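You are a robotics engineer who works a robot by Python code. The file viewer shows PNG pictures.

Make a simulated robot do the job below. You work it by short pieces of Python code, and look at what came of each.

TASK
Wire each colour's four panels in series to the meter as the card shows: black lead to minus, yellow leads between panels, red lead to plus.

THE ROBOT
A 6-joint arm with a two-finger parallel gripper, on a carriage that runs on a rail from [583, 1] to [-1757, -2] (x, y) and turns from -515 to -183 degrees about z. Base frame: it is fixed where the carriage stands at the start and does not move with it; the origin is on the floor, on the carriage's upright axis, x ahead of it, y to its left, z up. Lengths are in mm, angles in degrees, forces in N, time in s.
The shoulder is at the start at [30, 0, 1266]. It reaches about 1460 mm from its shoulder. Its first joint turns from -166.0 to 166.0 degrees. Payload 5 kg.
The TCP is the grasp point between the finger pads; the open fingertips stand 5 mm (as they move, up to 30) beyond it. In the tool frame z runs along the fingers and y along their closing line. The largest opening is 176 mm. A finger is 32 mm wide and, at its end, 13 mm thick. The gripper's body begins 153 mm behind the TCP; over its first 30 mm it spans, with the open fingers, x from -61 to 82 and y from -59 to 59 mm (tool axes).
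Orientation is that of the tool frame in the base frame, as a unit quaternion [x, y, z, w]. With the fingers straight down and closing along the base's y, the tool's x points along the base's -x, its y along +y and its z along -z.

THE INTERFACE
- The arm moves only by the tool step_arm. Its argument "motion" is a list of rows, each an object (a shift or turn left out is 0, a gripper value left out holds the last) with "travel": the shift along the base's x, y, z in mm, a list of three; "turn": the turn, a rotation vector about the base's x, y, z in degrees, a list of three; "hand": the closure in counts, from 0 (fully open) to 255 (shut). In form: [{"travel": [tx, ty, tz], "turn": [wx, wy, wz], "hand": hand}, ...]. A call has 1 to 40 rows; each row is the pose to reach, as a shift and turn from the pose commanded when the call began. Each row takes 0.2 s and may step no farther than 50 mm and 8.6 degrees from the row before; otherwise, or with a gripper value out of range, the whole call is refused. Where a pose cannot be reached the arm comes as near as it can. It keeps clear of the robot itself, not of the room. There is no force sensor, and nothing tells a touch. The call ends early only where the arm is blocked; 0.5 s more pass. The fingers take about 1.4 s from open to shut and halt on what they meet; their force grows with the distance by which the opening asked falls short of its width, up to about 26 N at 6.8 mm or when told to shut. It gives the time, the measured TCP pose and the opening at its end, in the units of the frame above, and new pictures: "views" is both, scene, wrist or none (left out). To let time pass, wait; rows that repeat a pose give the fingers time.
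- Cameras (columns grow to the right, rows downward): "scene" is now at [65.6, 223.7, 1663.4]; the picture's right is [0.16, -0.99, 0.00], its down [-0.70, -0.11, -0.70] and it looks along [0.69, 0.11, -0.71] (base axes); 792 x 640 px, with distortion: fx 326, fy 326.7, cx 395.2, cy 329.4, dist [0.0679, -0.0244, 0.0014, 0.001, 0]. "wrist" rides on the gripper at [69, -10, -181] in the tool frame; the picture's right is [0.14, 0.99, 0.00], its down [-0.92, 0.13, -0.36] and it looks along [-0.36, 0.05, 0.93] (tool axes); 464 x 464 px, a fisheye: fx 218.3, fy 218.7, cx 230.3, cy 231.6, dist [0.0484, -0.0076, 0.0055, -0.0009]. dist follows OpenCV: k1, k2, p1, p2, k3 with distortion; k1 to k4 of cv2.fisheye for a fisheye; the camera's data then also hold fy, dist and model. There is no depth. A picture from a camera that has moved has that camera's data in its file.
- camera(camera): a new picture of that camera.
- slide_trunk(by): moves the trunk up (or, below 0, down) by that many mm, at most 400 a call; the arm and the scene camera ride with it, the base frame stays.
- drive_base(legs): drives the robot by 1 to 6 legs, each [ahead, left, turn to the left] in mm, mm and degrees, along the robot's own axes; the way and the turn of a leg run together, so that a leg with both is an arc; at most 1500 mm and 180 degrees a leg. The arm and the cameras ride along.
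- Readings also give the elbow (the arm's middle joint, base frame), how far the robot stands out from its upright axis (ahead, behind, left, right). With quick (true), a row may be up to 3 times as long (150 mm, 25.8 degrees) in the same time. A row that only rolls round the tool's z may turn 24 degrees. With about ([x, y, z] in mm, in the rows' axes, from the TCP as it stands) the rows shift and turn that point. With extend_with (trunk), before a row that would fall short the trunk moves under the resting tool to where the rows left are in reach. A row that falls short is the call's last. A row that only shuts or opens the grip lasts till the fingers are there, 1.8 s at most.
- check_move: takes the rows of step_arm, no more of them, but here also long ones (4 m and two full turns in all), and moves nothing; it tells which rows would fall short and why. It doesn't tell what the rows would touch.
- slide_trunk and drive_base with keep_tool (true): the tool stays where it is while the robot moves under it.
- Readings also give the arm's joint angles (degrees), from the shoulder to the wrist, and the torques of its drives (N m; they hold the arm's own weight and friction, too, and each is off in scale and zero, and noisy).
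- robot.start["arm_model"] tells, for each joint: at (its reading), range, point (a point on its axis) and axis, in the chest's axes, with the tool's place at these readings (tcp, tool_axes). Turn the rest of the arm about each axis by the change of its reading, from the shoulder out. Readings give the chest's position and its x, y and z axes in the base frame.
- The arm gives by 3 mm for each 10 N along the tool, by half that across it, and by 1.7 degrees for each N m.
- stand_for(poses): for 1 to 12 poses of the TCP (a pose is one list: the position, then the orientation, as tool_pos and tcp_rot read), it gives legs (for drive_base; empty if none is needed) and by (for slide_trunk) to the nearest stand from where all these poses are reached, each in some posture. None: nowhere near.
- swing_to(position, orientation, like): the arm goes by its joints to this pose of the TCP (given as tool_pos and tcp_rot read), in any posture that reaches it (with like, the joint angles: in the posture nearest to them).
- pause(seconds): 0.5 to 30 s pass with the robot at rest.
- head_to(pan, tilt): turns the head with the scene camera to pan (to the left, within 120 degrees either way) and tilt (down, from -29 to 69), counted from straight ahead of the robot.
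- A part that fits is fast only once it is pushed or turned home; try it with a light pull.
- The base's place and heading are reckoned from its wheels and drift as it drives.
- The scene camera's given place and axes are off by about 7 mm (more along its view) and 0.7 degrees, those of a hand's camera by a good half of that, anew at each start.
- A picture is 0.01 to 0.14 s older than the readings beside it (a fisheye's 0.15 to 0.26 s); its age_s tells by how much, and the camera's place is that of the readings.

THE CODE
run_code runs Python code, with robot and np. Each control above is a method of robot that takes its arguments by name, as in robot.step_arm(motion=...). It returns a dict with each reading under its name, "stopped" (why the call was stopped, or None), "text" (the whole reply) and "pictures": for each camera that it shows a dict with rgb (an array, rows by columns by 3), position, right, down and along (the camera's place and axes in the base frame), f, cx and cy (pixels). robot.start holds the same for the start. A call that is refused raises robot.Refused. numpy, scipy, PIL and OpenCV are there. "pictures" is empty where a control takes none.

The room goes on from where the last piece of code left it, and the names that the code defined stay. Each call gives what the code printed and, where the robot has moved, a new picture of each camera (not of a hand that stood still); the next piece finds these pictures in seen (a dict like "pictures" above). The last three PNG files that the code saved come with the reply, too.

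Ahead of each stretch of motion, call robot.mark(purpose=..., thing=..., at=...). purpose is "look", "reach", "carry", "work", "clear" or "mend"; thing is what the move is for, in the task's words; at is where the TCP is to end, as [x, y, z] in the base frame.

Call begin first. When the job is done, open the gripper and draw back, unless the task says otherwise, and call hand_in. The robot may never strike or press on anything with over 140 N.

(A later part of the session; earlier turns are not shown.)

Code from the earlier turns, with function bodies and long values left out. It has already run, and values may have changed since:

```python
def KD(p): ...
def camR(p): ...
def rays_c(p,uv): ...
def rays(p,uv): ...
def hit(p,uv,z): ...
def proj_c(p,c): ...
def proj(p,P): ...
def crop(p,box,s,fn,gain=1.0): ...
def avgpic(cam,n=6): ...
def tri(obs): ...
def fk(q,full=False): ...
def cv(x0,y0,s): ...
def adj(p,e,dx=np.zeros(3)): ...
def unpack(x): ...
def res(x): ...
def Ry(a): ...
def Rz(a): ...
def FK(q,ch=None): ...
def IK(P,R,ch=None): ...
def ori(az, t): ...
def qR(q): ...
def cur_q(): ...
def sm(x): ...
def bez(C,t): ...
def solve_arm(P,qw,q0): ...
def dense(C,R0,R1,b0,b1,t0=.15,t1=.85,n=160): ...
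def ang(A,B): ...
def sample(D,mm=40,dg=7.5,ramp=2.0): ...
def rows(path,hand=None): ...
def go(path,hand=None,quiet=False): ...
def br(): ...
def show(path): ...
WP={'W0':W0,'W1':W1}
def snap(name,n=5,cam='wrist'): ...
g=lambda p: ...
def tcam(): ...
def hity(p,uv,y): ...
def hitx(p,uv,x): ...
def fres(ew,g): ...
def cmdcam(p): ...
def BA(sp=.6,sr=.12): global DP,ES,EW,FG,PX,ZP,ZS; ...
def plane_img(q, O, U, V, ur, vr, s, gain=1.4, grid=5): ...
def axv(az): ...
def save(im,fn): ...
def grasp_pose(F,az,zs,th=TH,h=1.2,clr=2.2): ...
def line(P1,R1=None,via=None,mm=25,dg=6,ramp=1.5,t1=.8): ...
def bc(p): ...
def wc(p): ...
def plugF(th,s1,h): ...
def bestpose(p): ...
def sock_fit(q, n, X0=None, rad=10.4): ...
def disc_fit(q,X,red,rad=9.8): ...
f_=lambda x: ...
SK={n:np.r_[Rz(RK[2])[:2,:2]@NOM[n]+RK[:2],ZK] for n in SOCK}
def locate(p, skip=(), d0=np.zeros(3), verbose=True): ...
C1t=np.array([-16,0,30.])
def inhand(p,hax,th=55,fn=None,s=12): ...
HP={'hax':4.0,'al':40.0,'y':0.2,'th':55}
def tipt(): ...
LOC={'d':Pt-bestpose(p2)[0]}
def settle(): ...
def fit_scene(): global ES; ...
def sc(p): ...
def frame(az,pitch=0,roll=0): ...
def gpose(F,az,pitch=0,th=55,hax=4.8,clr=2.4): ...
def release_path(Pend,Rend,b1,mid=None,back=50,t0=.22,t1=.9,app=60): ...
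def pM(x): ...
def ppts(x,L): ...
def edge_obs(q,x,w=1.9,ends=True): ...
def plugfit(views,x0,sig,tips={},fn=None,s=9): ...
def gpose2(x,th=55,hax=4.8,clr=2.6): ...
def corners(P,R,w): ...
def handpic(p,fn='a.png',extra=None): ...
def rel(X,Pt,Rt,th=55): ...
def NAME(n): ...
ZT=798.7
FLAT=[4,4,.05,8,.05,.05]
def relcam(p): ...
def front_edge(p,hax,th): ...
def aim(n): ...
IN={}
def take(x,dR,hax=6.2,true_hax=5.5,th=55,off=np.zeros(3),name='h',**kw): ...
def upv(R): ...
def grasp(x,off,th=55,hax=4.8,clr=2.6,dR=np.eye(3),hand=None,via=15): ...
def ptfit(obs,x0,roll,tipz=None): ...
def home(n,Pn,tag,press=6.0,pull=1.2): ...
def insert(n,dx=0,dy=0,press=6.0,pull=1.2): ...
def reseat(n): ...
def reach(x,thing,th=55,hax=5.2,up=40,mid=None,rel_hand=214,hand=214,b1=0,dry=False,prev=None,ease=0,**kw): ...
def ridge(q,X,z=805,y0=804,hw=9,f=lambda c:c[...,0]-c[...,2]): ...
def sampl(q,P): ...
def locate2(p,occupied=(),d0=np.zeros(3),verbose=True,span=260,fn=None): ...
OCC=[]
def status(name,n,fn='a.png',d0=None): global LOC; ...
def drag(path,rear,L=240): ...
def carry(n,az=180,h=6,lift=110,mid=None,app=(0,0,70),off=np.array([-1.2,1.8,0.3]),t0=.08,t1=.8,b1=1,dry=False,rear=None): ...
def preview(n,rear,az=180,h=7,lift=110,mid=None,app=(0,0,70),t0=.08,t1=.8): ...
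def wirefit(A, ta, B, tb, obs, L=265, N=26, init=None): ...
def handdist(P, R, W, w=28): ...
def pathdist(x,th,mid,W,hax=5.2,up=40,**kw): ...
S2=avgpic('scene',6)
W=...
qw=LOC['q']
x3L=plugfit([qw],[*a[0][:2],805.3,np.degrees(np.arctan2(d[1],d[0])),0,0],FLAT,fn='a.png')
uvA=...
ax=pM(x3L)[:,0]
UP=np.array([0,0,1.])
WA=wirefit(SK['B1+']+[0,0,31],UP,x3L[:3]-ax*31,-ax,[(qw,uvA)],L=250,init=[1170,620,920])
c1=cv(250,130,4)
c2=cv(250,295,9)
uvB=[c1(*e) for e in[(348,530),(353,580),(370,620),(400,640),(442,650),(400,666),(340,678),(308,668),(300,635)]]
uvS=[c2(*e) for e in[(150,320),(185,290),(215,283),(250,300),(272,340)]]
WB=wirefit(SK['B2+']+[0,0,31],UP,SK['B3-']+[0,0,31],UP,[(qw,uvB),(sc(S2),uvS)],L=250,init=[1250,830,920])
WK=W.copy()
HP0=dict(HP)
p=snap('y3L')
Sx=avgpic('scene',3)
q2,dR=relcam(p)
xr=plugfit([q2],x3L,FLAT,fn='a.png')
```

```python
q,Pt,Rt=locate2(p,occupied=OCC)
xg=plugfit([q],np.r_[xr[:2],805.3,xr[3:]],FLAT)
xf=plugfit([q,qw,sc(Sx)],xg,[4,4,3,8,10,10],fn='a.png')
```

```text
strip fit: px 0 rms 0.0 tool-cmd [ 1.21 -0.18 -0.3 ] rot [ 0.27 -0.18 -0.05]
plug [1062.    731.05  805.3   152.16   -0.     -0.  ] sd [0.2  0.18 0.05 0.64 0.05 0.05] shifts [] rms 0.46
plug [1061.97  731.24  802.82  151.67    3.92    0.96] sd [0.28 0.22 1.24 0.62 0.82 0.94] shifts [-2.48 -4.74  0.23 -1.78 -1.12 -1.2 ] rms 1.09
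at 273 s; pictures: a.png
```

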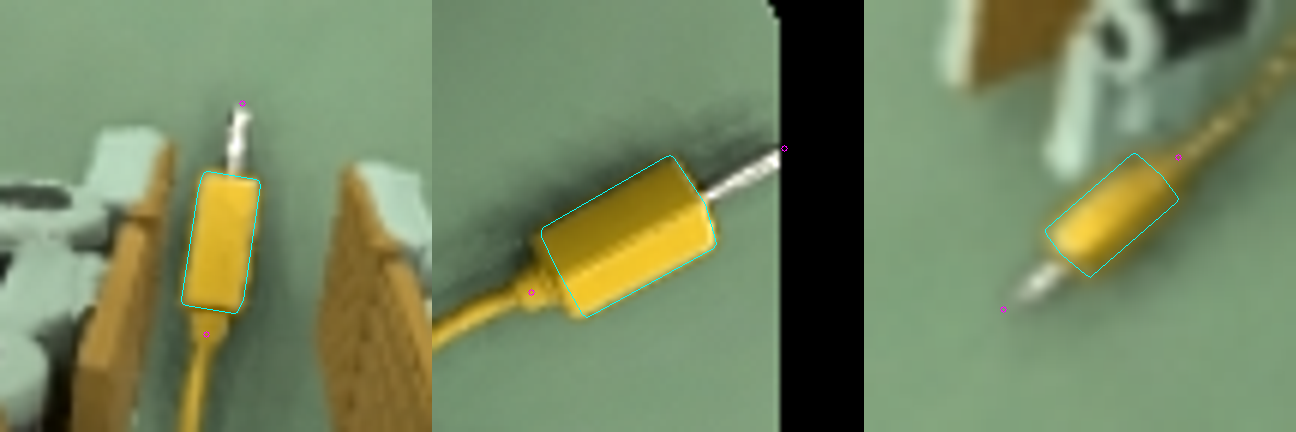

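```python
Sx=avgpic('scene',12);qs=sc(Sx)
def axisimg(q,x,fn=None,rng=(-60,25),s=12,gain=1.3):
    M=pM(x);n_=np.cross(M[:,0],x[:3]-q['position']);n_/=np.linalg.norm(n_);n_*=np.sign(n_[2])
    im,raw,u,v=plane_img(q,np.array(x[:3]),M[:,0],n_,rng,(-15,15),s,gain=gain)
    return im,raw,u,v,n_
im,raw,u,v,n_=axisimg(qs,xg);print(n_)
bg=(raw[:20].mean(0)+raw[-20:].mean(0))/2
yel=np.clip((raw[...,0]-raw[...,1]*.78)-8,0,None)
for uu in(-34,-30,-22,-18,-13,-8,-4,4,7,10,13):
    k=np.abs(u-uu)<1.5;c_=yel[:,k].mean(1);m=np.abs(v)<10;print(uu,round(float((c_*v)[m].sum()/c_[m].sum()),2),round(c_.max()))
im2=axisimg(qw,x3L)[0]
save(np.vstack([im,im2]),'a.png')
```

```text
[0.37 0.71 0.6 ]
-34 1.21 18
-30 1.53 26
-22 1.57 41
-18 1.66 45
-13 1.56 49
-8 1.4 53
-4 1.29 50
4 0.11 19
7 -0.11 19
10 -0.25 12
13 -0.13 4
at 273 s; pictures: a.png
```

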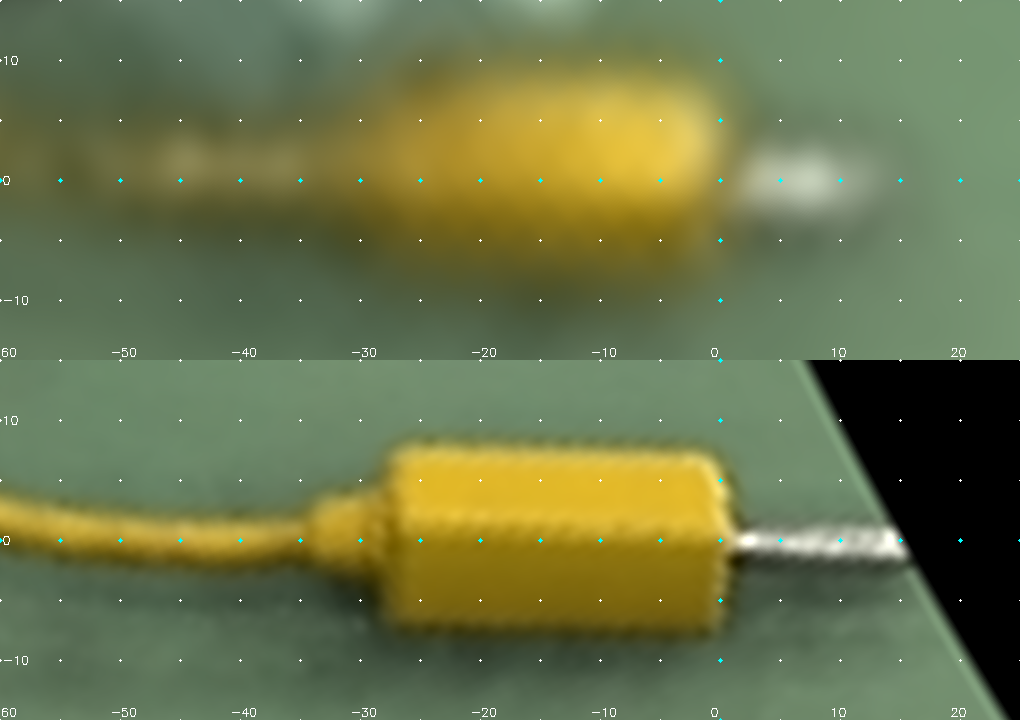

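```python
xr[4]=1.0
p=take(xr,dR,th=28,hax=6.3,true_hax=5.6,name='hy3L',via=10,clr=2.0)
```

```text
lowest finger corner 799.5166246739329
t 275.1 pos [1087.3, 718.3, 834.5] err [0.27 0.92 0.99] rot [0.01 0.04 0.26] w 11.8 q [-45.9  65.2  81.4  35.9  48.   45.7] chest [561.9, 1.0, 1265.3]
edges [29.17 29.23] {'hax': 5.6, 'al': 47.59686427116387, 'y': -0.3, 'th': 28} tq [  0.43 -74.97 -12.09   0.72   0.99   0.48]
at 276 s; pictures: scene, wrist, a.png
```

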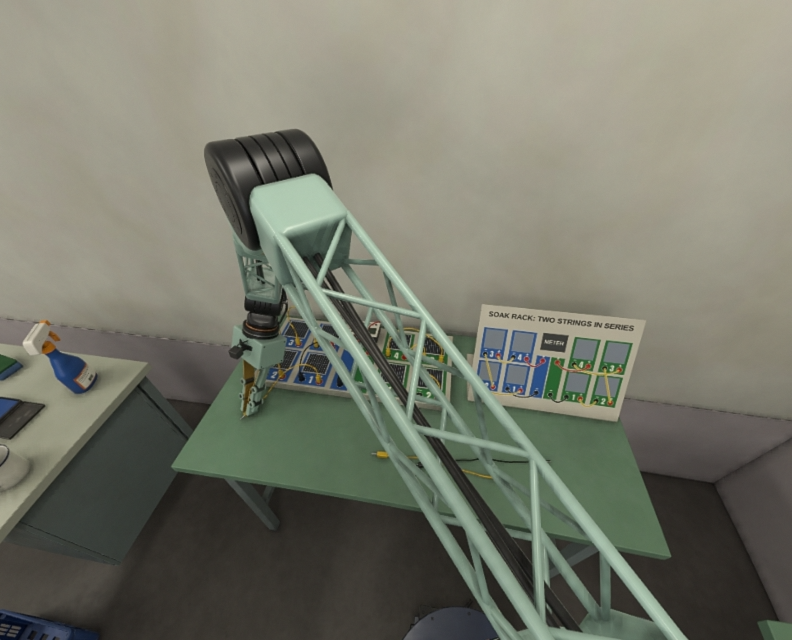

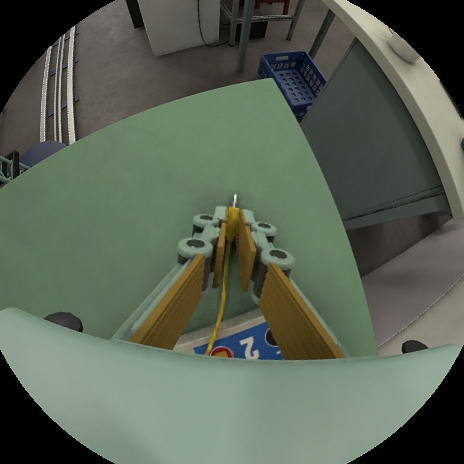

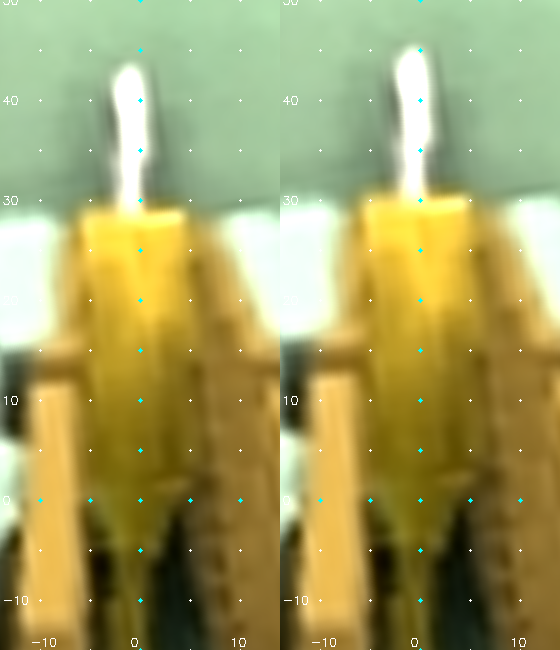

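```python
HP.update(al=47.1,hax=5.6,y=-0.7)
preview('B2-',[1195,549],az=178,lift=[10,-15,100],mid=[[1085,700,945]],app=(-40,0,45))
carry('B2-',az=178,h=7,lift=[10,-15,100],mid=[[1085,700,945]],app=(-40,0,45),dry=True)
```

```text
max J3 110.58608855642198
grip [1090.81  712.27  832.94] body [1164.25  671.18 1036.84] other end [1195.  549.] dist 196
grip [1101.58  710.91  870.2 ] body [1125.94  649.01 1080.51] other end [1195.  549.] dist 198
grip [1112.27  711.18  888.21] body [1085.12  645.3  1096.97] other end [1195.  549.] dist 200
grip [1122.74  711.86  900.03] body [1047.62  652.45 1098.74] other end [1195.  549.] dist 202
grip [1132.96  713.08  908.47] body [1015.32  666.04 1089.03] other end [1195.  549.] dist 204
grip [1143.37  714.95  914.17] body [ 989.35  683.88 1068.98] other end [1195.  549.] dist 205
grip [1155.22  717.57  916.51] body [ 971.74  705.48 1038.34] other end [1195.  549.] dist 206
grip [1178.47  722.79  905.6 ] body [976.83 729.83 994.76] other end [1195.  549.] dist 201
grip [1200.72  725.38  883.6 ] body [999.09 732.42 972.76] other end [1195.  549.] dist 193
18 rows; q min [-70.68  49.72  82.23  35.79 -58.45 -17.71] max [-45.69  66.84 110.62  81.34  48.    45.96]
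every row is in reach
tip [1048.76  733.76  837.37] body [1164.25  671.18 1036.85] other end None
tip [1059.84  733.01  866.96] body [1125.98  648.96 1080.52] other end None
tip [1072.27  732.5   875.05] body [1085.23  645.13 1096.96] other end None
tip [1086.61  730.8   876.53] body [1047.84  652.11 1098.68] other end None
tip [1102.9   728.06  875.55] body [1015.67  665.5  1088.91] other end None
tip [1121.29  724.66  873.74] body [ 989.87  683.11 1068.8 ] other end None
tip [1142.44  721.08  871.1 ] body [ 972.49  704.41 1038.08] other end None
tip [1173.99  720.68  858.18] body [977.98 728.22 994.44] other end None
tip [1196.3   723.07  836.2 ] body [1000.29  730.62  972.46] other end None
at 276 s; pictures: scene, wrist
```

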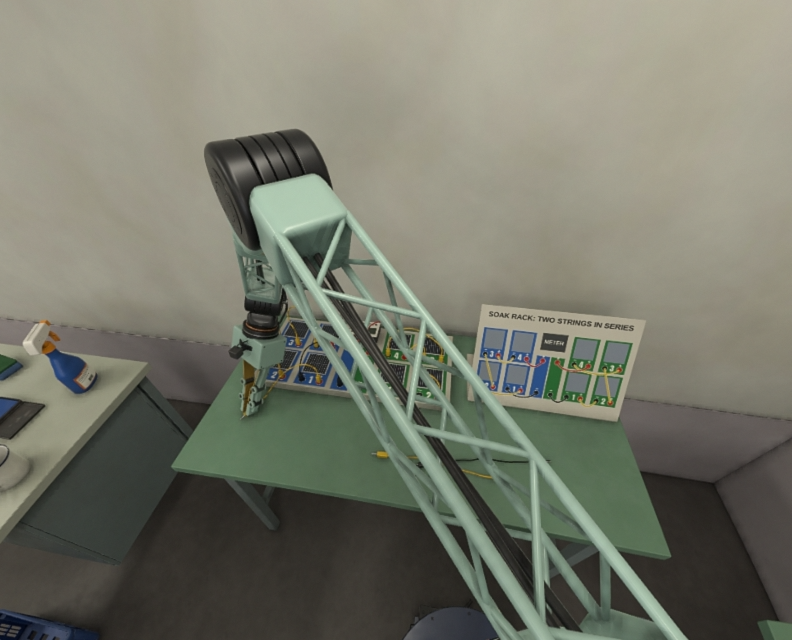

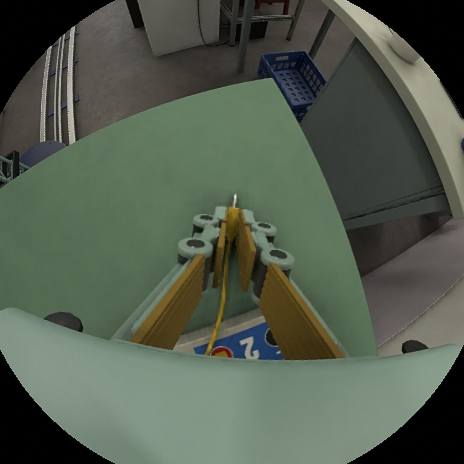

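```python
p=carry('B2-',az=178,h=7,lift=[10,-15,100],mid=[[1085,700,945]],app=(-40,0,45))
```

```text
18 rows; q min [-70.68  49.72  82.23  35.79 -58.45 -17.71] max [-45.69  66.84 110.62  81.34  48.    45.96]
every row is in reach
t 279.7 pos [1167.3, 723.0, 885.1] err [-0.64 -1.76  1.84] rot [-0.27 -0.    0.23] w 11.8 q [-69.1  66.7  97.6  79.8 -58.  -18. ] chest [561.7, 0.9, 1265.4]
strip fit: px 1835 rms 0.99 tool-cmd [-2.18  0.69  1.05] rot [-0.21  0.07  0.27]
preB2- tip-socket [-1.03 -1.14  7.72] tool-cmd [-2.18  0.69  1.05] read-cmd [-0.34 -1.46  1.64] rot [-0.21  0.07  0.27] w 11.8 tq [  0.32 -71.59  -8.81  -0.9   -2.78   0.37]
at 280 s; pictures: scene, wrist, a.png
```

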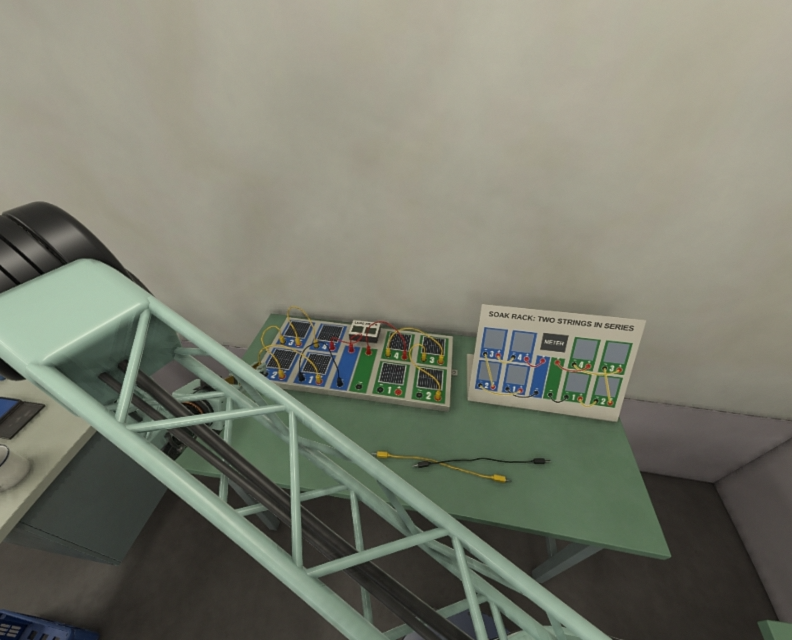

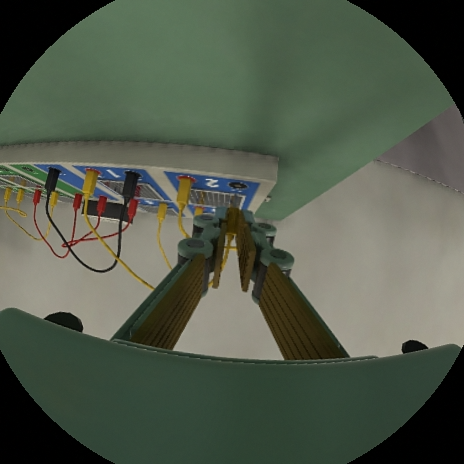

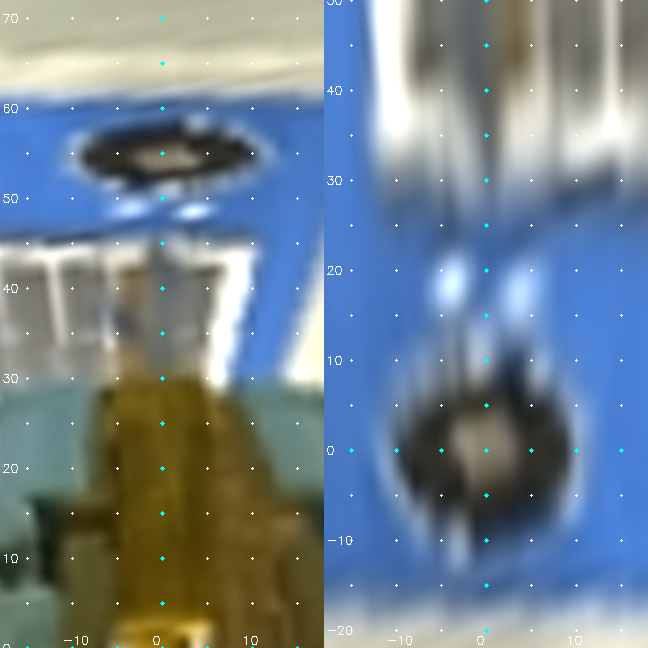

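```python
S2=avgpic('scene',6)
pa=avgpic('wrist',8);T=tcam();T['rgb']=pa['rgb'];t=np.radians(28);at=np.array([np.cos(t),0,np.sin(t)]);up=np.array([np.sin(t),0,-np.cos(t)])
im=plane_img(T,C1t+up*5.6,np.array([0,1.,0]),at,(-18,18),(-5,62),12,gain=2.0)[0]
T['rgb']=WP['hy3L']['rgb'];im2=plane_img(T,C1t+up*5.6,np.array([0,1.,0]),at,(-18,18),(-5,62),12,gain=1.2)[0]
save(np.hstack([im,im2]),'a.png');crop(pa,(214,172,258,240),14,'b.png',2.0)
```

```text
at 280 s; pictures: a.png, b.png
```

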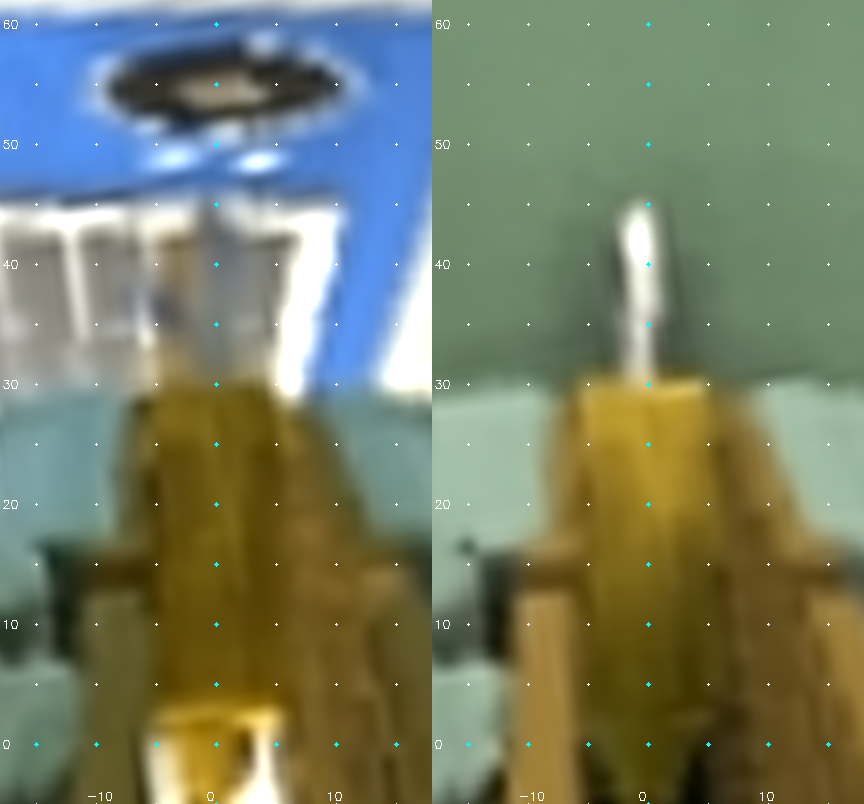

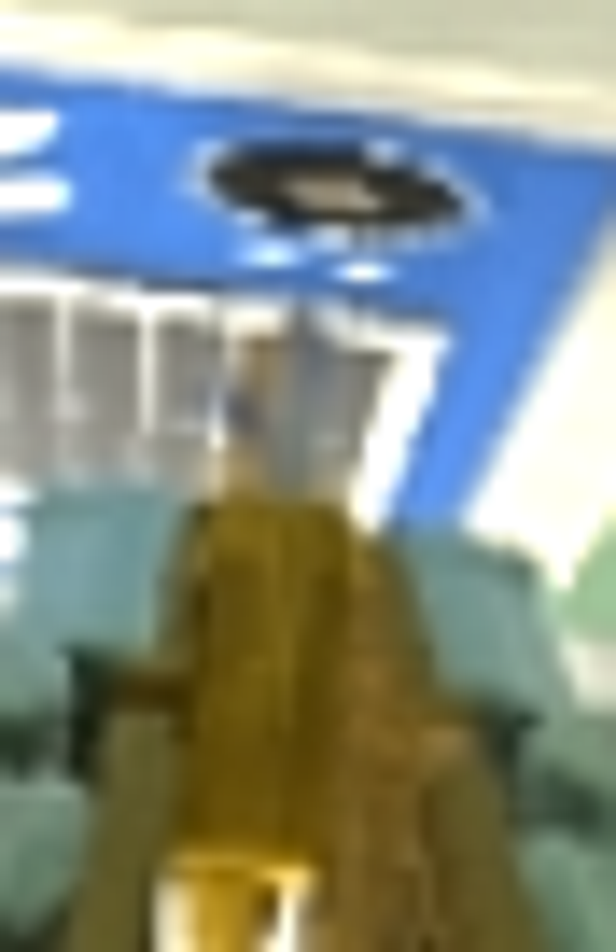

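```python
HP.update(y=-0.3); ok=insert('B2-',*aim('B2-'),press=6.5);print(ok)
```

```text
socket seen off by [-0.29  0.12  0.  ] 10.9 0.81
B2-_15_a tip-socket [-0.95  0.16 -5.54] tool-cmd [-2.64  0.88  0.13] read-cmd [-1.26  0.17  0.37] rot [-0.33  0.31  0.17] w 11.8 tq [  0.94 -71.89  -9.35  -1.4   -2.61   0.44]
B2-_15_b tip-socket [ -0.54   0.57 -17.67] tool-cmd [-3.11  1.27  7.06] read-cmd [-1.36  0.47  8.17] rot [-0.25 -0.78  0.07] w 11.8 tq [ -0.8  -58.8   -5.53  -0.86   2.98   0.52]
B2-_15_c tip-socket [ -1.05   0.56 -17.6 ] tool-cmd [-2.78  1.17  0.01] read-cmd [-0.16 -0.23  0.34] rot [-0.24  0.25  0.25] w 11.8 tq [  0.97 -72.46  -8.84  -1.49  -2.78   0.6 ]
HOLDS 17.67 17.6
True
at 284 s; pictures: scene, wrist, a.png
```

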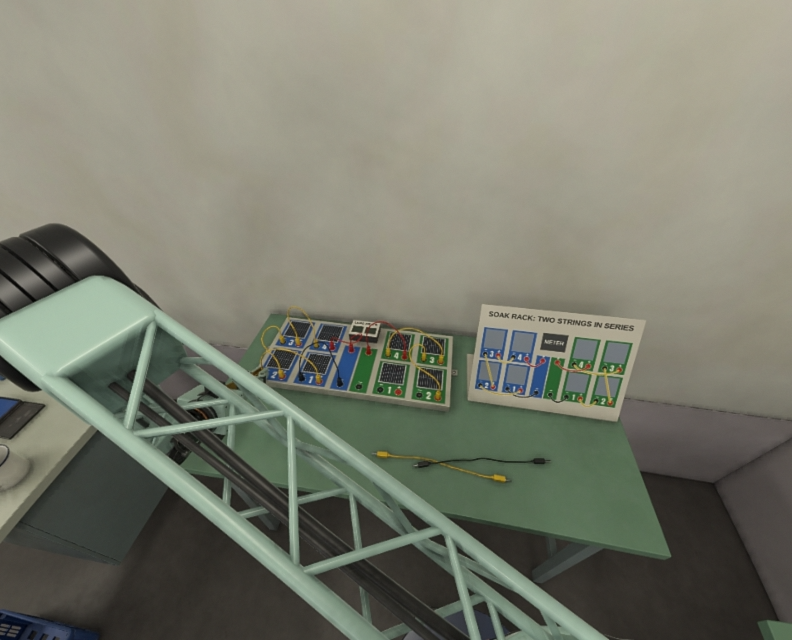

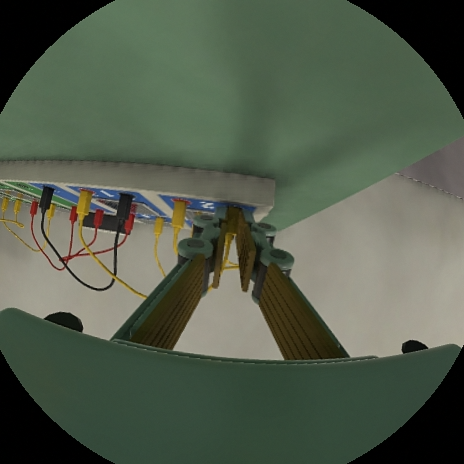

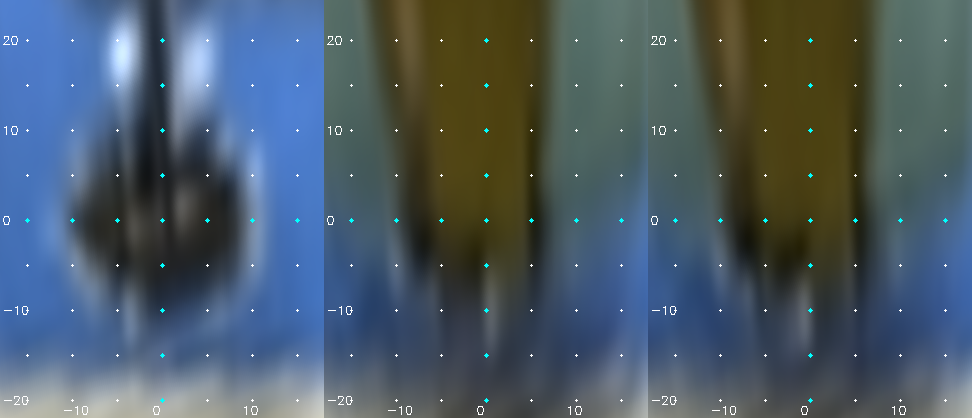

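```python
OCC.append('B2-');S2=avgpic('scene',8);qs=sc(S2)
crop(S2,(360,435,560,495),6,'c.png',1.3)
xk2R=plugfit([qs],[1066,-110,ZT+6,-90,0,0],FLAT,fn='a.png')
xk2L=plugfit([qs],[1000,216,ZT+6,120,0,0],FLAT)
x5R=plugfit([qs],[999,-3,ZT+6,-100,0,0],FLAT)
x5L=plugfit([qs],[1008,326,ZT+6,95,0,0],FLAT)
crop(WP['k1L'],(105,0,255,140),7,'b.png',1.5)
HP0=dict(HP)
for n in('GM-','G1-','G1+','G2-'):
 for th in(28,40,55):
  o=[]
  for az in(180,165,150):
    Ri=ori(az,th-90);HP.update(th=th,al=32*np.cos(np.radians(th))+2+18,hax=5.5);Pp=SK[n]-[0,0,17.5]-Ri@tipt();o.append((az,IK(Pp,Ri)[1].round().astype(int).tolist(),round(IK(Pp-Ri[:,2]*70,Ri)[1][2])))
  print(n,th,o)
HP.update(HP0)
```

```text
plug [1066.11 -110.45  804.7   -80.65   -0.      0.  ] sd [0.45 0.4  0.05 1.79 0.05 0.05] shifts [] rms 0.37
plug [998.16 214.56 804.7  109.88  -0.     0.  ] sd [0.5  0.56 0.05 1.92 0.05 0.05] shifts [] rms 0.57
plug [1001.19   -5.13  804.7   -93.16   -0.      0.  ] sd [1.   0.45 0.05 3.8  0.05 0.05] shifts [] rms 1.37
plug [1010.19  326.56  804.7    95.9     0.     -0.  ] sd [1.07 0.47 0.05 3.68 0.05 0.05] shifts [] rms 1.18
GM- 28 [(180, [-57, 67, 132, 50, -73, 16], 137), (165, [-60, 66, 123, 71, -65, 10], 126), (150, [-61, 66, 113, 92, -62, -1], 114)]
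GM- 40 [(180, [-53, 61, 132, 46, -58, 12], 137), (165, [-56, 60, 124, 68, -52, 5], 128), (150, [-58, 61, 115, 91, -50, -5], 117)]
GM- 55 [(180, [-48, 54, 129, 44, -37, 4], 133), (165, [-51, 54, 123, 69, -34, -4], 126), (150, [-52, 55, 116, 94, -35, -15], 118)]
G1- 28 [(180, [-52, 69, 138, 45, -80, 21], 143), (165, [-57, 67, 130, 64, -68, 17], 133), (150, [-58, 66, 120, 85, -62, 7], 121)]
G1- 40 [(180, [-48, 62, 138, 39, -64, 16], 144), (165, [-53, 60, 131, 60, -55, 13], 135), (150, [-54, 60, 122, 82, -50, 3], 124)]
G1- 55 [(180, [-43, 54, 135, 36, -42, 9], 140), (165, [-46, 54, 129, 57, -37, 5], 133), (150, [-48, 55, 123, 82, -35, -5], 125)]
G1+ 28 [(180, [-47, 71, 142, 40, -86, 24], 148), (165, [-53, 68, 135, 59, -72, 22], 139), (150, [-55, 66, 125, 79, -64, 13], 127)]
G1+ 40 [(180, [-43, 63, 143, 34, -70, 18], 149), (165, [-49, 61, 136, 53, -59, 18], 140), (150, [-51, 60, 128, 75, -52, 10], 130)]
G1+ 55 [(180, [-38, 55, 139, 29, -46, 11], 144), (165, [-42, 54, 134, 48, -40, 11], 138), (150, [-44, 54, 128, 72, -36, 3], 130)]
G2- 28 [(180, [-40, 74, 147, 35, -95, 25], 153), (165, [-48, 70, 140, 53, -78, 27], 144), (150, [-51, 67, 131, 72, -66, 20], 134)]
G2- 40 [(180, [-36, 65, 147, 28, -77, 19], 154), (165, [-43, 62, 141, 46, -65, 22], 146), (150, [-47, 61, 133, 66, -54, 17], 136)]
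G2- 55 [(180, [-31, 55, 143, 22, -52, 12], 149), (165, [-37, 54, 139, 40, -44, 15], 143), (150, [-40, 54, 133, 61, -38, 11], 136)]
at 284 s; pictures: c.png, a.png, b.png
```

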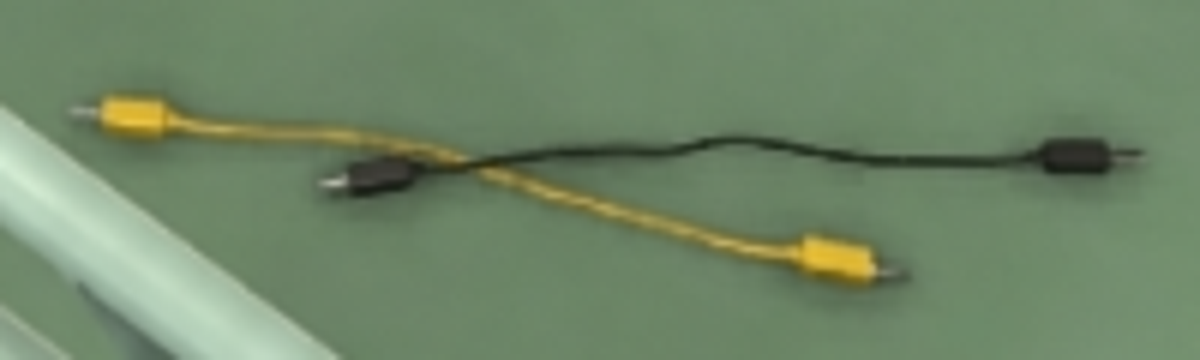

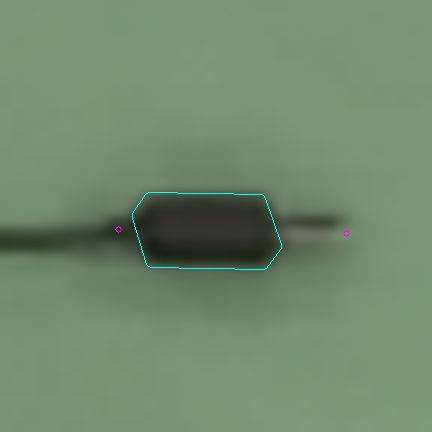

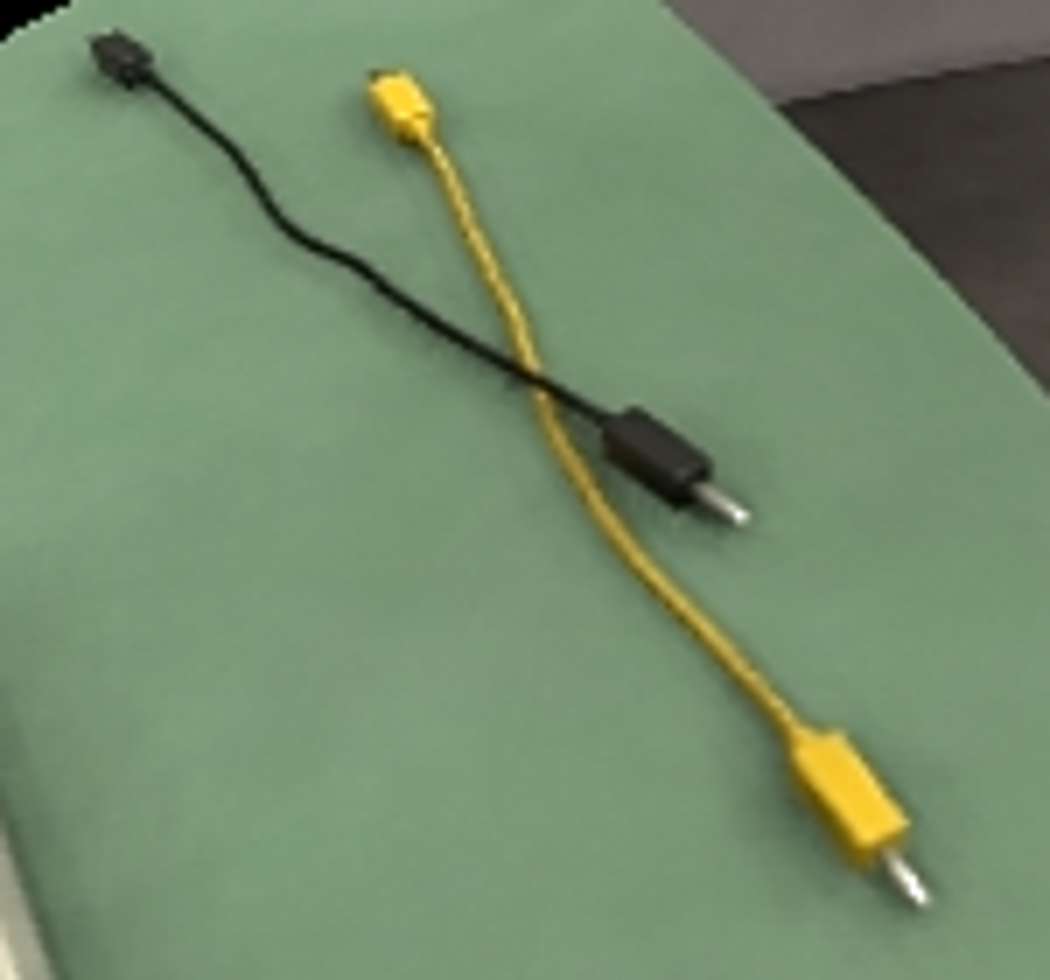

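```python
xk2R[3]=-79.5
reach(xk2R,"black lead's plug",th=55,hax=5.2,up=40,mid=[[1000,560,985],[1060,100,985]],app=45,t0=.16,dry=True)
```

```text
27 rows; q min [-71.33  38.87  96.79 -92.86 -58.81 -16.6 ] max [-24.99  68.38 139.64  80.87  52.6   28.83] Pg [1059.49  -74.7   829.81]
every row is in reach
tips [1186.13  724.88  849.8 ] z [ 0.88 -0.03 -0.47] low body [984.12 672.9  863.31]
tips [1165.05  720.7   861.9 ] z [ 0.88 -0.03 -0.47] low body [963.04 668.72 875.41]
tips [1144.02  705.53  874.36] z [ 0.86  0.02 -0.51] low body [943.02 758.95 895.38]
tips [1130.59  689.45  881.28] z [ 0.81  0.09 -0.57] low body [927.54 723.54 917.37]
tips [1118.18  668.52  887.54] z [ 0.75  0.15 -0.65] low body [916.89 685.24 941.36]
tips [1106.38  642.49  893.46] z [ 0.67  0.19 -0.72] low body [910.58 644.16 966.63]
tips [1095.12  610.9   899.17] z [ 0.57  0.22 -0.79] low body [908.28 600.1  992.27]
tips [1084.67  573.95  904.57] z [ 0.47  0.24 -0.85] low body [ 961.22  447.5  1016.2 ]
tips [1075.97  535.36  909.14] z [ 0.38  0.23 -0.9 ] low body [ 971.07  406.03 1035.49]
tips [1068.85  495.98  912.89] z [ 0.29  0.21 -0.93] low body [ 981.61  366.71 1052.07]
tips [1063.09  455.96  915.86] z [ 0.22  0.18 -0.96] low body [ 992.61  329.46 1066.6 ]
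tips [1058.5   415.4   918.09] z [ 0.15  0.14 -0.98] low body [1003.9   294.36 1079.53]
tips [1054.97  374.36  919.63] z [ 0.1   0.08 -0.99] low body [ 937.07  349.89 1090.5 ]
tips [1052.39  332.89  920.49] z [ 0.05  0.01 -1.  ] low body [ 943.09  314.44 1097.71]
tips [1050.69  291.06  920.72] z [ 0.02 -0.07 -1.  ] low body [1042.33  388.64 1097.06]
tips [1049.79  248.94  920.34] z [-0.   -0.16 -0.99] low body [1039.32  361.67 1087.29]
tips [1049.64  207.06  919.38] z [-0.02 -0.26 -0.97] low body [1034.7   334.73 1074.84]
tips [1050.13  167.21  917.91] z [-0.02 -0.36 -0.93] low body [1028.87  308.29 1060.51]
tips [1051.13  129.2   915.93] z [-0.01 -0.45 -0.89] low body [1022.09  281.73 1044.7 ]
tips [1052.55   92.66  913.37] z [ 0.   -0.53 -0.85] low body [1014.53  254.41 1027.75]
tips [1054.32   57.23  910.06] z [ 0.02 -0.61 -0.79] low body [1006.32  225.77 1009.95]
tips [1056.4    22.51  905.7 ] z [ 0.05 -0.68 -0.73] low body [997.56 195.32 991.52]
tips [1058.75  -11.92  899.74] z [ 0.08 -0.74 -0.67] low body [988.35 162.55 972.52]
tips [1061.3   -46.47  891.06] z [ 0.12 -0.78 -0.61] low body [978.71 126.99 952.54]
tips [1063.48  -79.66  876.8 ] z [ 0.15 -0.81 -0.57] low body [971.78  91.39 931.79]
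tips [1063.94  -96.47  860.93] z [ 0.15 -0.81 -0.57] low body [972.23  74.57 915.93]
tips [1063.96  -98.87  852.61] z [ 0.15 -0.81 -0.57] low body [972.26  72.18 907.6 ]
at 284 s; pictures: scene, wrist
```

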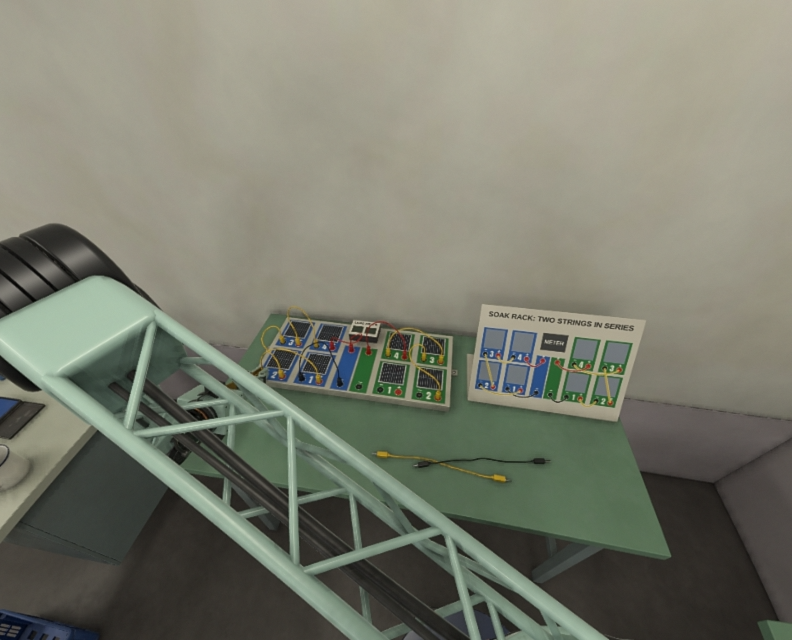

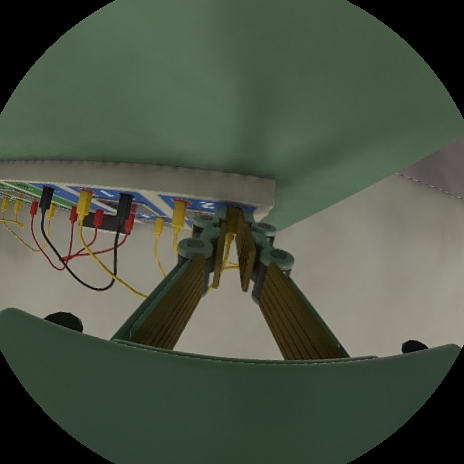

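```python
crop(S2,(250,335,350,400),10,'a.png',1.4);crop(IN['last'],(40,180,260,330),4,'b.png',1.8)
```

```text
at 284 s; pictures: a.png, b.png
```

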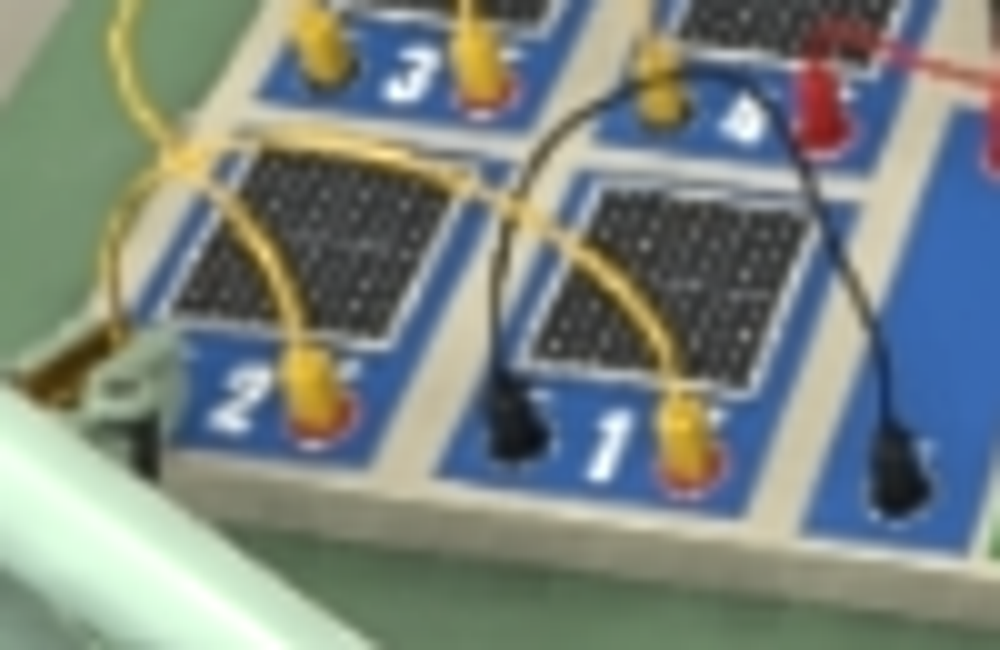

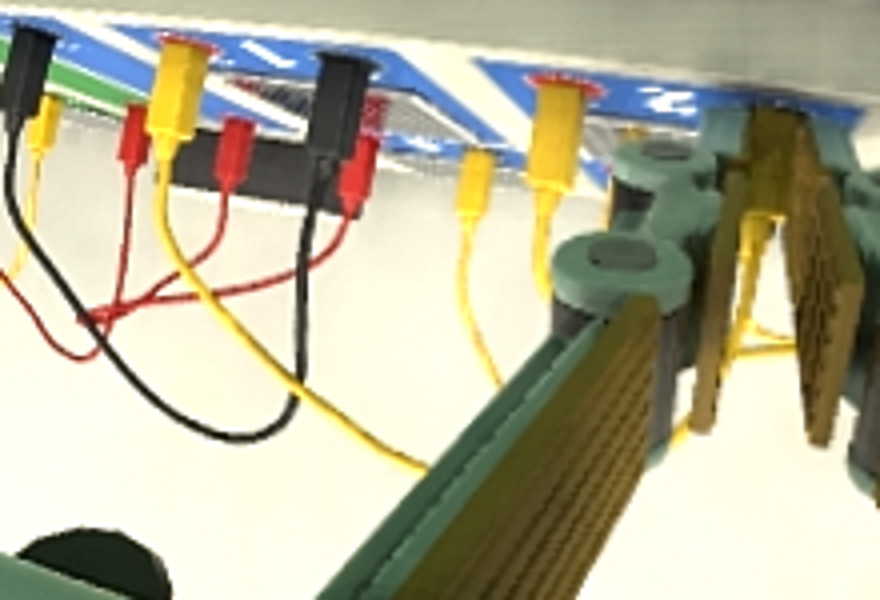

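```python
c1=cv(40,180,4);c2=cv(250,335,10)
uv1=[c1(*e) for e in[(163,220),(180,265),(230,325),(300,390),(360,435),(420,466),(680,435),(730,350),(748,270)]]
uv2=[c2(*e) for e in[(668,350),(620,285),(550,232),(470,188),(380,155),(270,140),(180,165),(125,220),(108,280)]]
WY=wirefit(SK['B1+']+[0,0,31],UP,SK['B2-']+[0,0,31],UP,[(LOC['q'],uv1),(sc(S2),uv2)],L=250);print(WY[::2].round().astype(int).tolist())
Pg,Rg,s1=gpose2(xk2R,55,5.2);path=release_path(Pg+upv(Rg)*40,Rg,0,mid=[[1000,560,985],[1060,100,985]],app=45,t0=.16)
for e in path[:10]:print([d[0] for d in handdist(e[0],e[1],WY[:-3])])
```

```text
[[1195, 549, 860], [1197, 554, 880], [1200, 564, 896], [1204, 579, 909], [1207, 595, 920], [1209, 613, 928], [1209, 632, 934], [1209, 652, 935], [1208, 671, 931], [1206, 690, 925], [1203, 707, 915], [1200, 718, 899], [1197, 723, 880], [1195, 725, 860]]
[25.1, 33.3, 85.2, 167.0]
[29.1, 52.1, 107.8, 191.0]
[46.6, 73.6, 128.9, 208.4]
[62.1, 88.4, 134.9, 212.7]
[80.1, 95.1, 138.0, 216.7]
[86.3, 98.3, 142.3, 221.9]
[88.0, 102.4, 149.7, 229.0]
[93.2, 112.1, 162.1, 238.1]
[107.8, 129.0, 177.9, 248.0]
[130.1, 150.4, 195.3, 258.3]
at 284 s; pictures: none, as the robot has not moved
```

```python
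path=reach(xk2R,"black lead's plug",th=55,hax=5.2,up=40,mid=[[1000,560,985],[1060,100,985]],app=45,t0=.16,prev="yellow plug in blue panel 2 minus")
p=snap('k2R');Sx=avgpic('scene',3)
q2,dR=relcam(p);xr=plugfit([q2],xk2R,FLAT,fn='a.png');print(xr-xk2R)
```

```text
27 rows; q min [-71.33  38.87  96.79 -92.86 -58.81 -16.6 ] max [-24.99  68.38 139.64  80.87  52.6   28.83] Pg [1059.49  -74.7   829.81]
every row is in reach
t 290.9 pos [1060.1, -73.5, 868.1] err [ 0.61  1.2  -1.71] rot [-0.01  0.28  0.24] w 28.1 q [-25.   64.  139.1 -92.6  52.6  28.2] chest [561.4, -0.7, 1265.2]
plug [1066.26 -113.41  804.7   -79.17   -0.     -0.  ] sd [0.17 0.26 0.05 0.59 0.05 0.05] shifts [] rms 0.55
[ 0.15 -2.97 -0.    0.33 -0.   -0.  ]
at 291 s; pictures: scene, wrist, a.png
```

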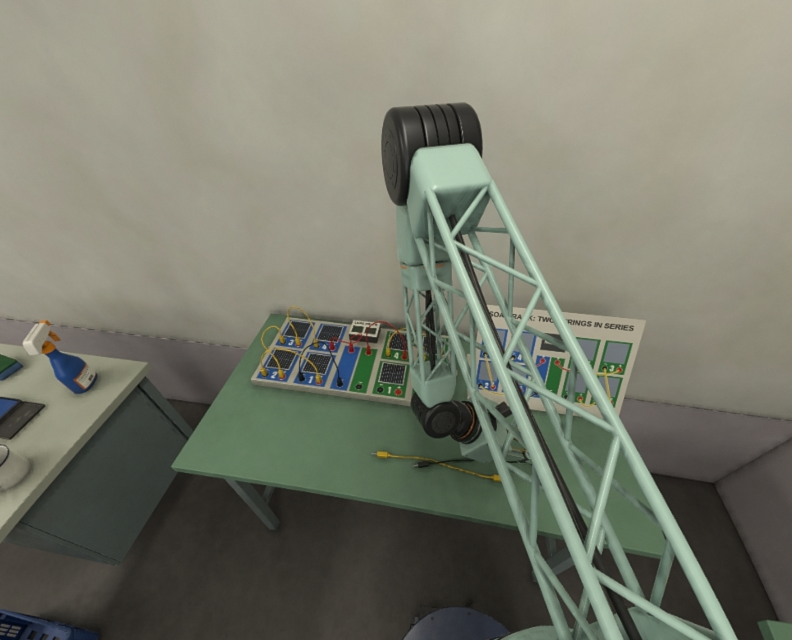

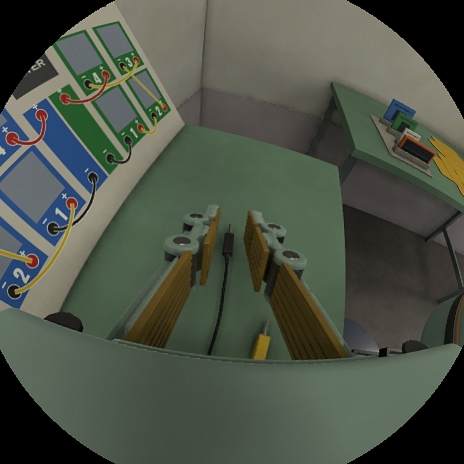

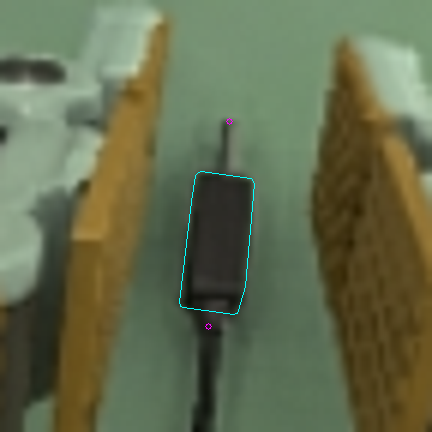

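```python
p=take(xr,dR,hax=6.3,true_hax=5.6,name='hk2R')
```

```text
lowest finger corner 798.3982805085684
t 293.3 pos [1059.1, -76.9, 827.4] err [-0.33  0.81 -1.31] rot [-0.41  0.13 -0.05] w 12.1 q [-24.8  68.5 136.9 -94.4  53.1  31.4] chest [561.5, -0.8, 1265.1]
edges [19.13 19.21] {'hax': 5.6, 'al': 37.571937847137235, 'y': -0.3, 'th': 55} tq [  0.5  -55.88   8.6    0.84   1.16   0.4 ]
at 294 s; pictures: scene, wrist, a.png
```

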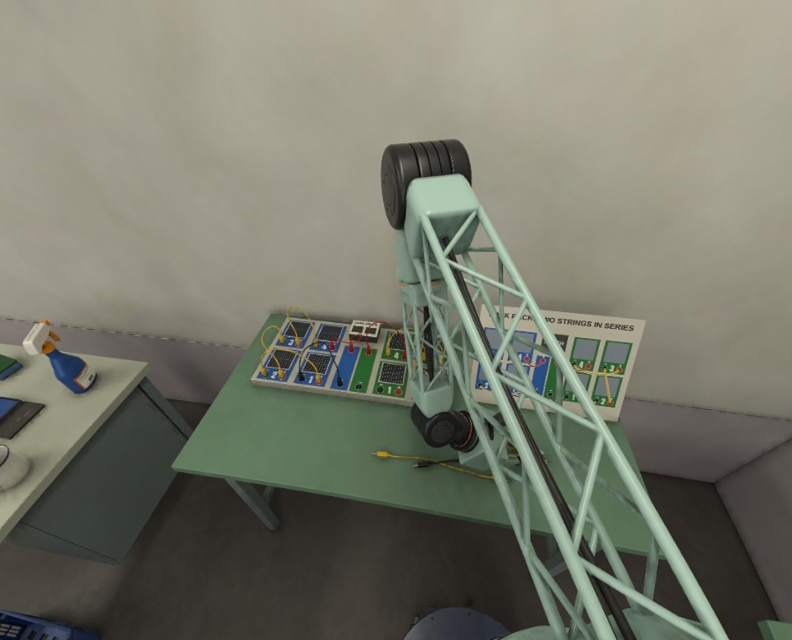

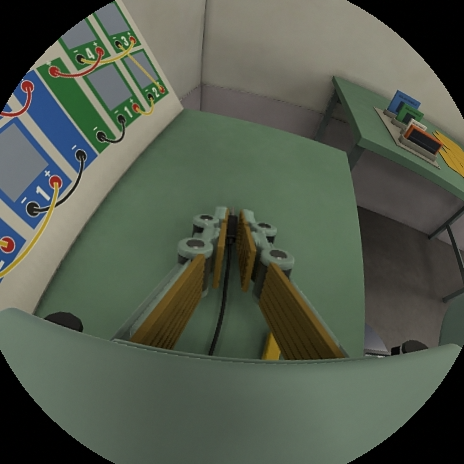

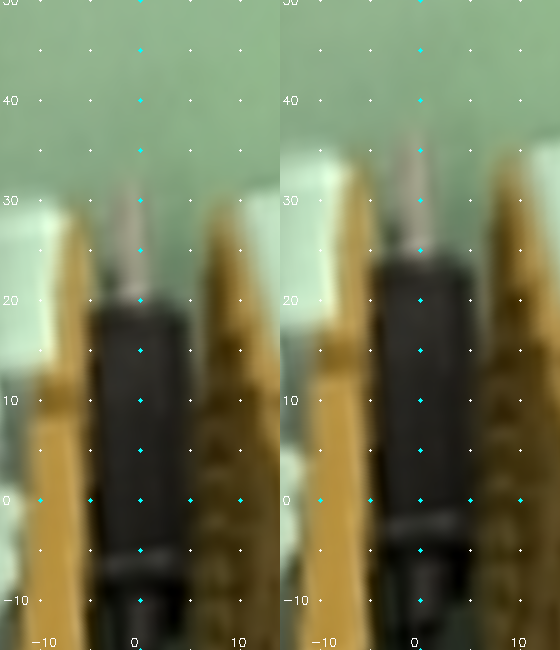

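```python
HP.update(al=37.7,y=-0.6)
preview('GM-',[1009,185],az=180,lift=[10,20,190],mid=[[1170,40,1060],[1165,330,1060]],app=(-20,0,70))
carry('GM-',az=180,h=7,lift=[10,20,190],mid=[[1170,40,1060],[1165,330,1060]],app=(-20,0,70),dry=True)
```

```text
max J3 139.44330917683
grip [1065.53  -87.82  832.58] body [1033.43   80.28  971.74] other end [1017.04  143.86] dist 238
grip [1080.12  -64.76  895.07] body [1054.15   96.29 1043.54] other end [1017.04  143.86] dist 236
grip [1094.52  -37.08  928.16] body [1078.46  105.79 1095.45] other end [1017.04  143.86] dist 232
grip [1107.98   -6.8   950.48] body [1098.07  111.12 1136.64] other end [1017.04  143.86] dist 228
grip [1121.05   26.65  967.4 ] body [1112.11  114.29 1169.62] other end [1017.04  143.86] dist 226
grip [1134.     63.98  980.78] body [1120.03  118.32 1194.1 ] other end [1017.04  143.86] dist 226
grip [1146.98  106.55  991.17] body [1121.39  127.71 1209.24] other end [1017.04  143.86] dist 230
grip [1160.18  157.53  997.98] body [1115.44  149.86 1213.84] other end [1018.15  143.96] dist 240
grip [1173.59  224.01  998.1 ] body [1100.24  199.15 1204.64] other end [1047.98  156.69] dist 240
grip [1183.72  296.79  986.06] body [1078.45  275.47 1178.72] other end [1075.74  182.09] dist 240
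grip [1189.89  364.72  958.28] body [1056.38  360.01 1133.8 ] other end [1093.08  207.45] dist 240
grip [1195.14  415.72  904.39] body [1055.85  415.72 1075.42] other end [1099.28  219.43] dist 240
grip [1201.32  422.47  874.2 ] body [1062.03  422.47 1045.24] other end [1099.28  219.43] dist 238
26 rows; q min [-47.54  30.6  129.65 -94.7  -35.91  -1.23] max [-15.85  67.37 139.46  47.48  52.95  31.51]
every row is in reach
tip [1073.02 -124.78  838.17] body [1033.42   80.27  971.7 ] other end None
tip [1083.49 -102.61  898.45] body [1054.11   96.26 1043.46] other end None
tip [1090.88  -75.05  926.25] body [1078.38  105.75 1095.36] other end None
tip [1098.2   -42.81  942.23] body [1097.99  111.09 1136.55] other end None
tip [1106.33   -5.37  952.49] body [1112.04  114.24 1169.52] other end None
tip [1115.79   37.79  959.58] body [1120.    118.24 1194.01] other end None
tip [1126.96   87.6   964.58] body [1121.43  127.52 1209.16] other end None
tip [1140.32  146.52  967.17] body [1115.61  149.44 1213.8 ] other end None
tip [1156.59  220.2   964.19] body [1100.62  198.25 1204.67] other end None
tip [1171.88  296.17  949.97] body [1079.04  274.24 1178.76] other end None
tip [1183.83  363.31  920.65] body [1057.2   358.66 1133.7 ] other end None
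tip [1190.68  413.44  866.37] body [1056.99  414.04 1075.11] other end None
tip [1196.92  420.07  836.2 ] body [1063.23  420.67 1044.94] other end None
at 294 s; pictures: scene, wrist
```

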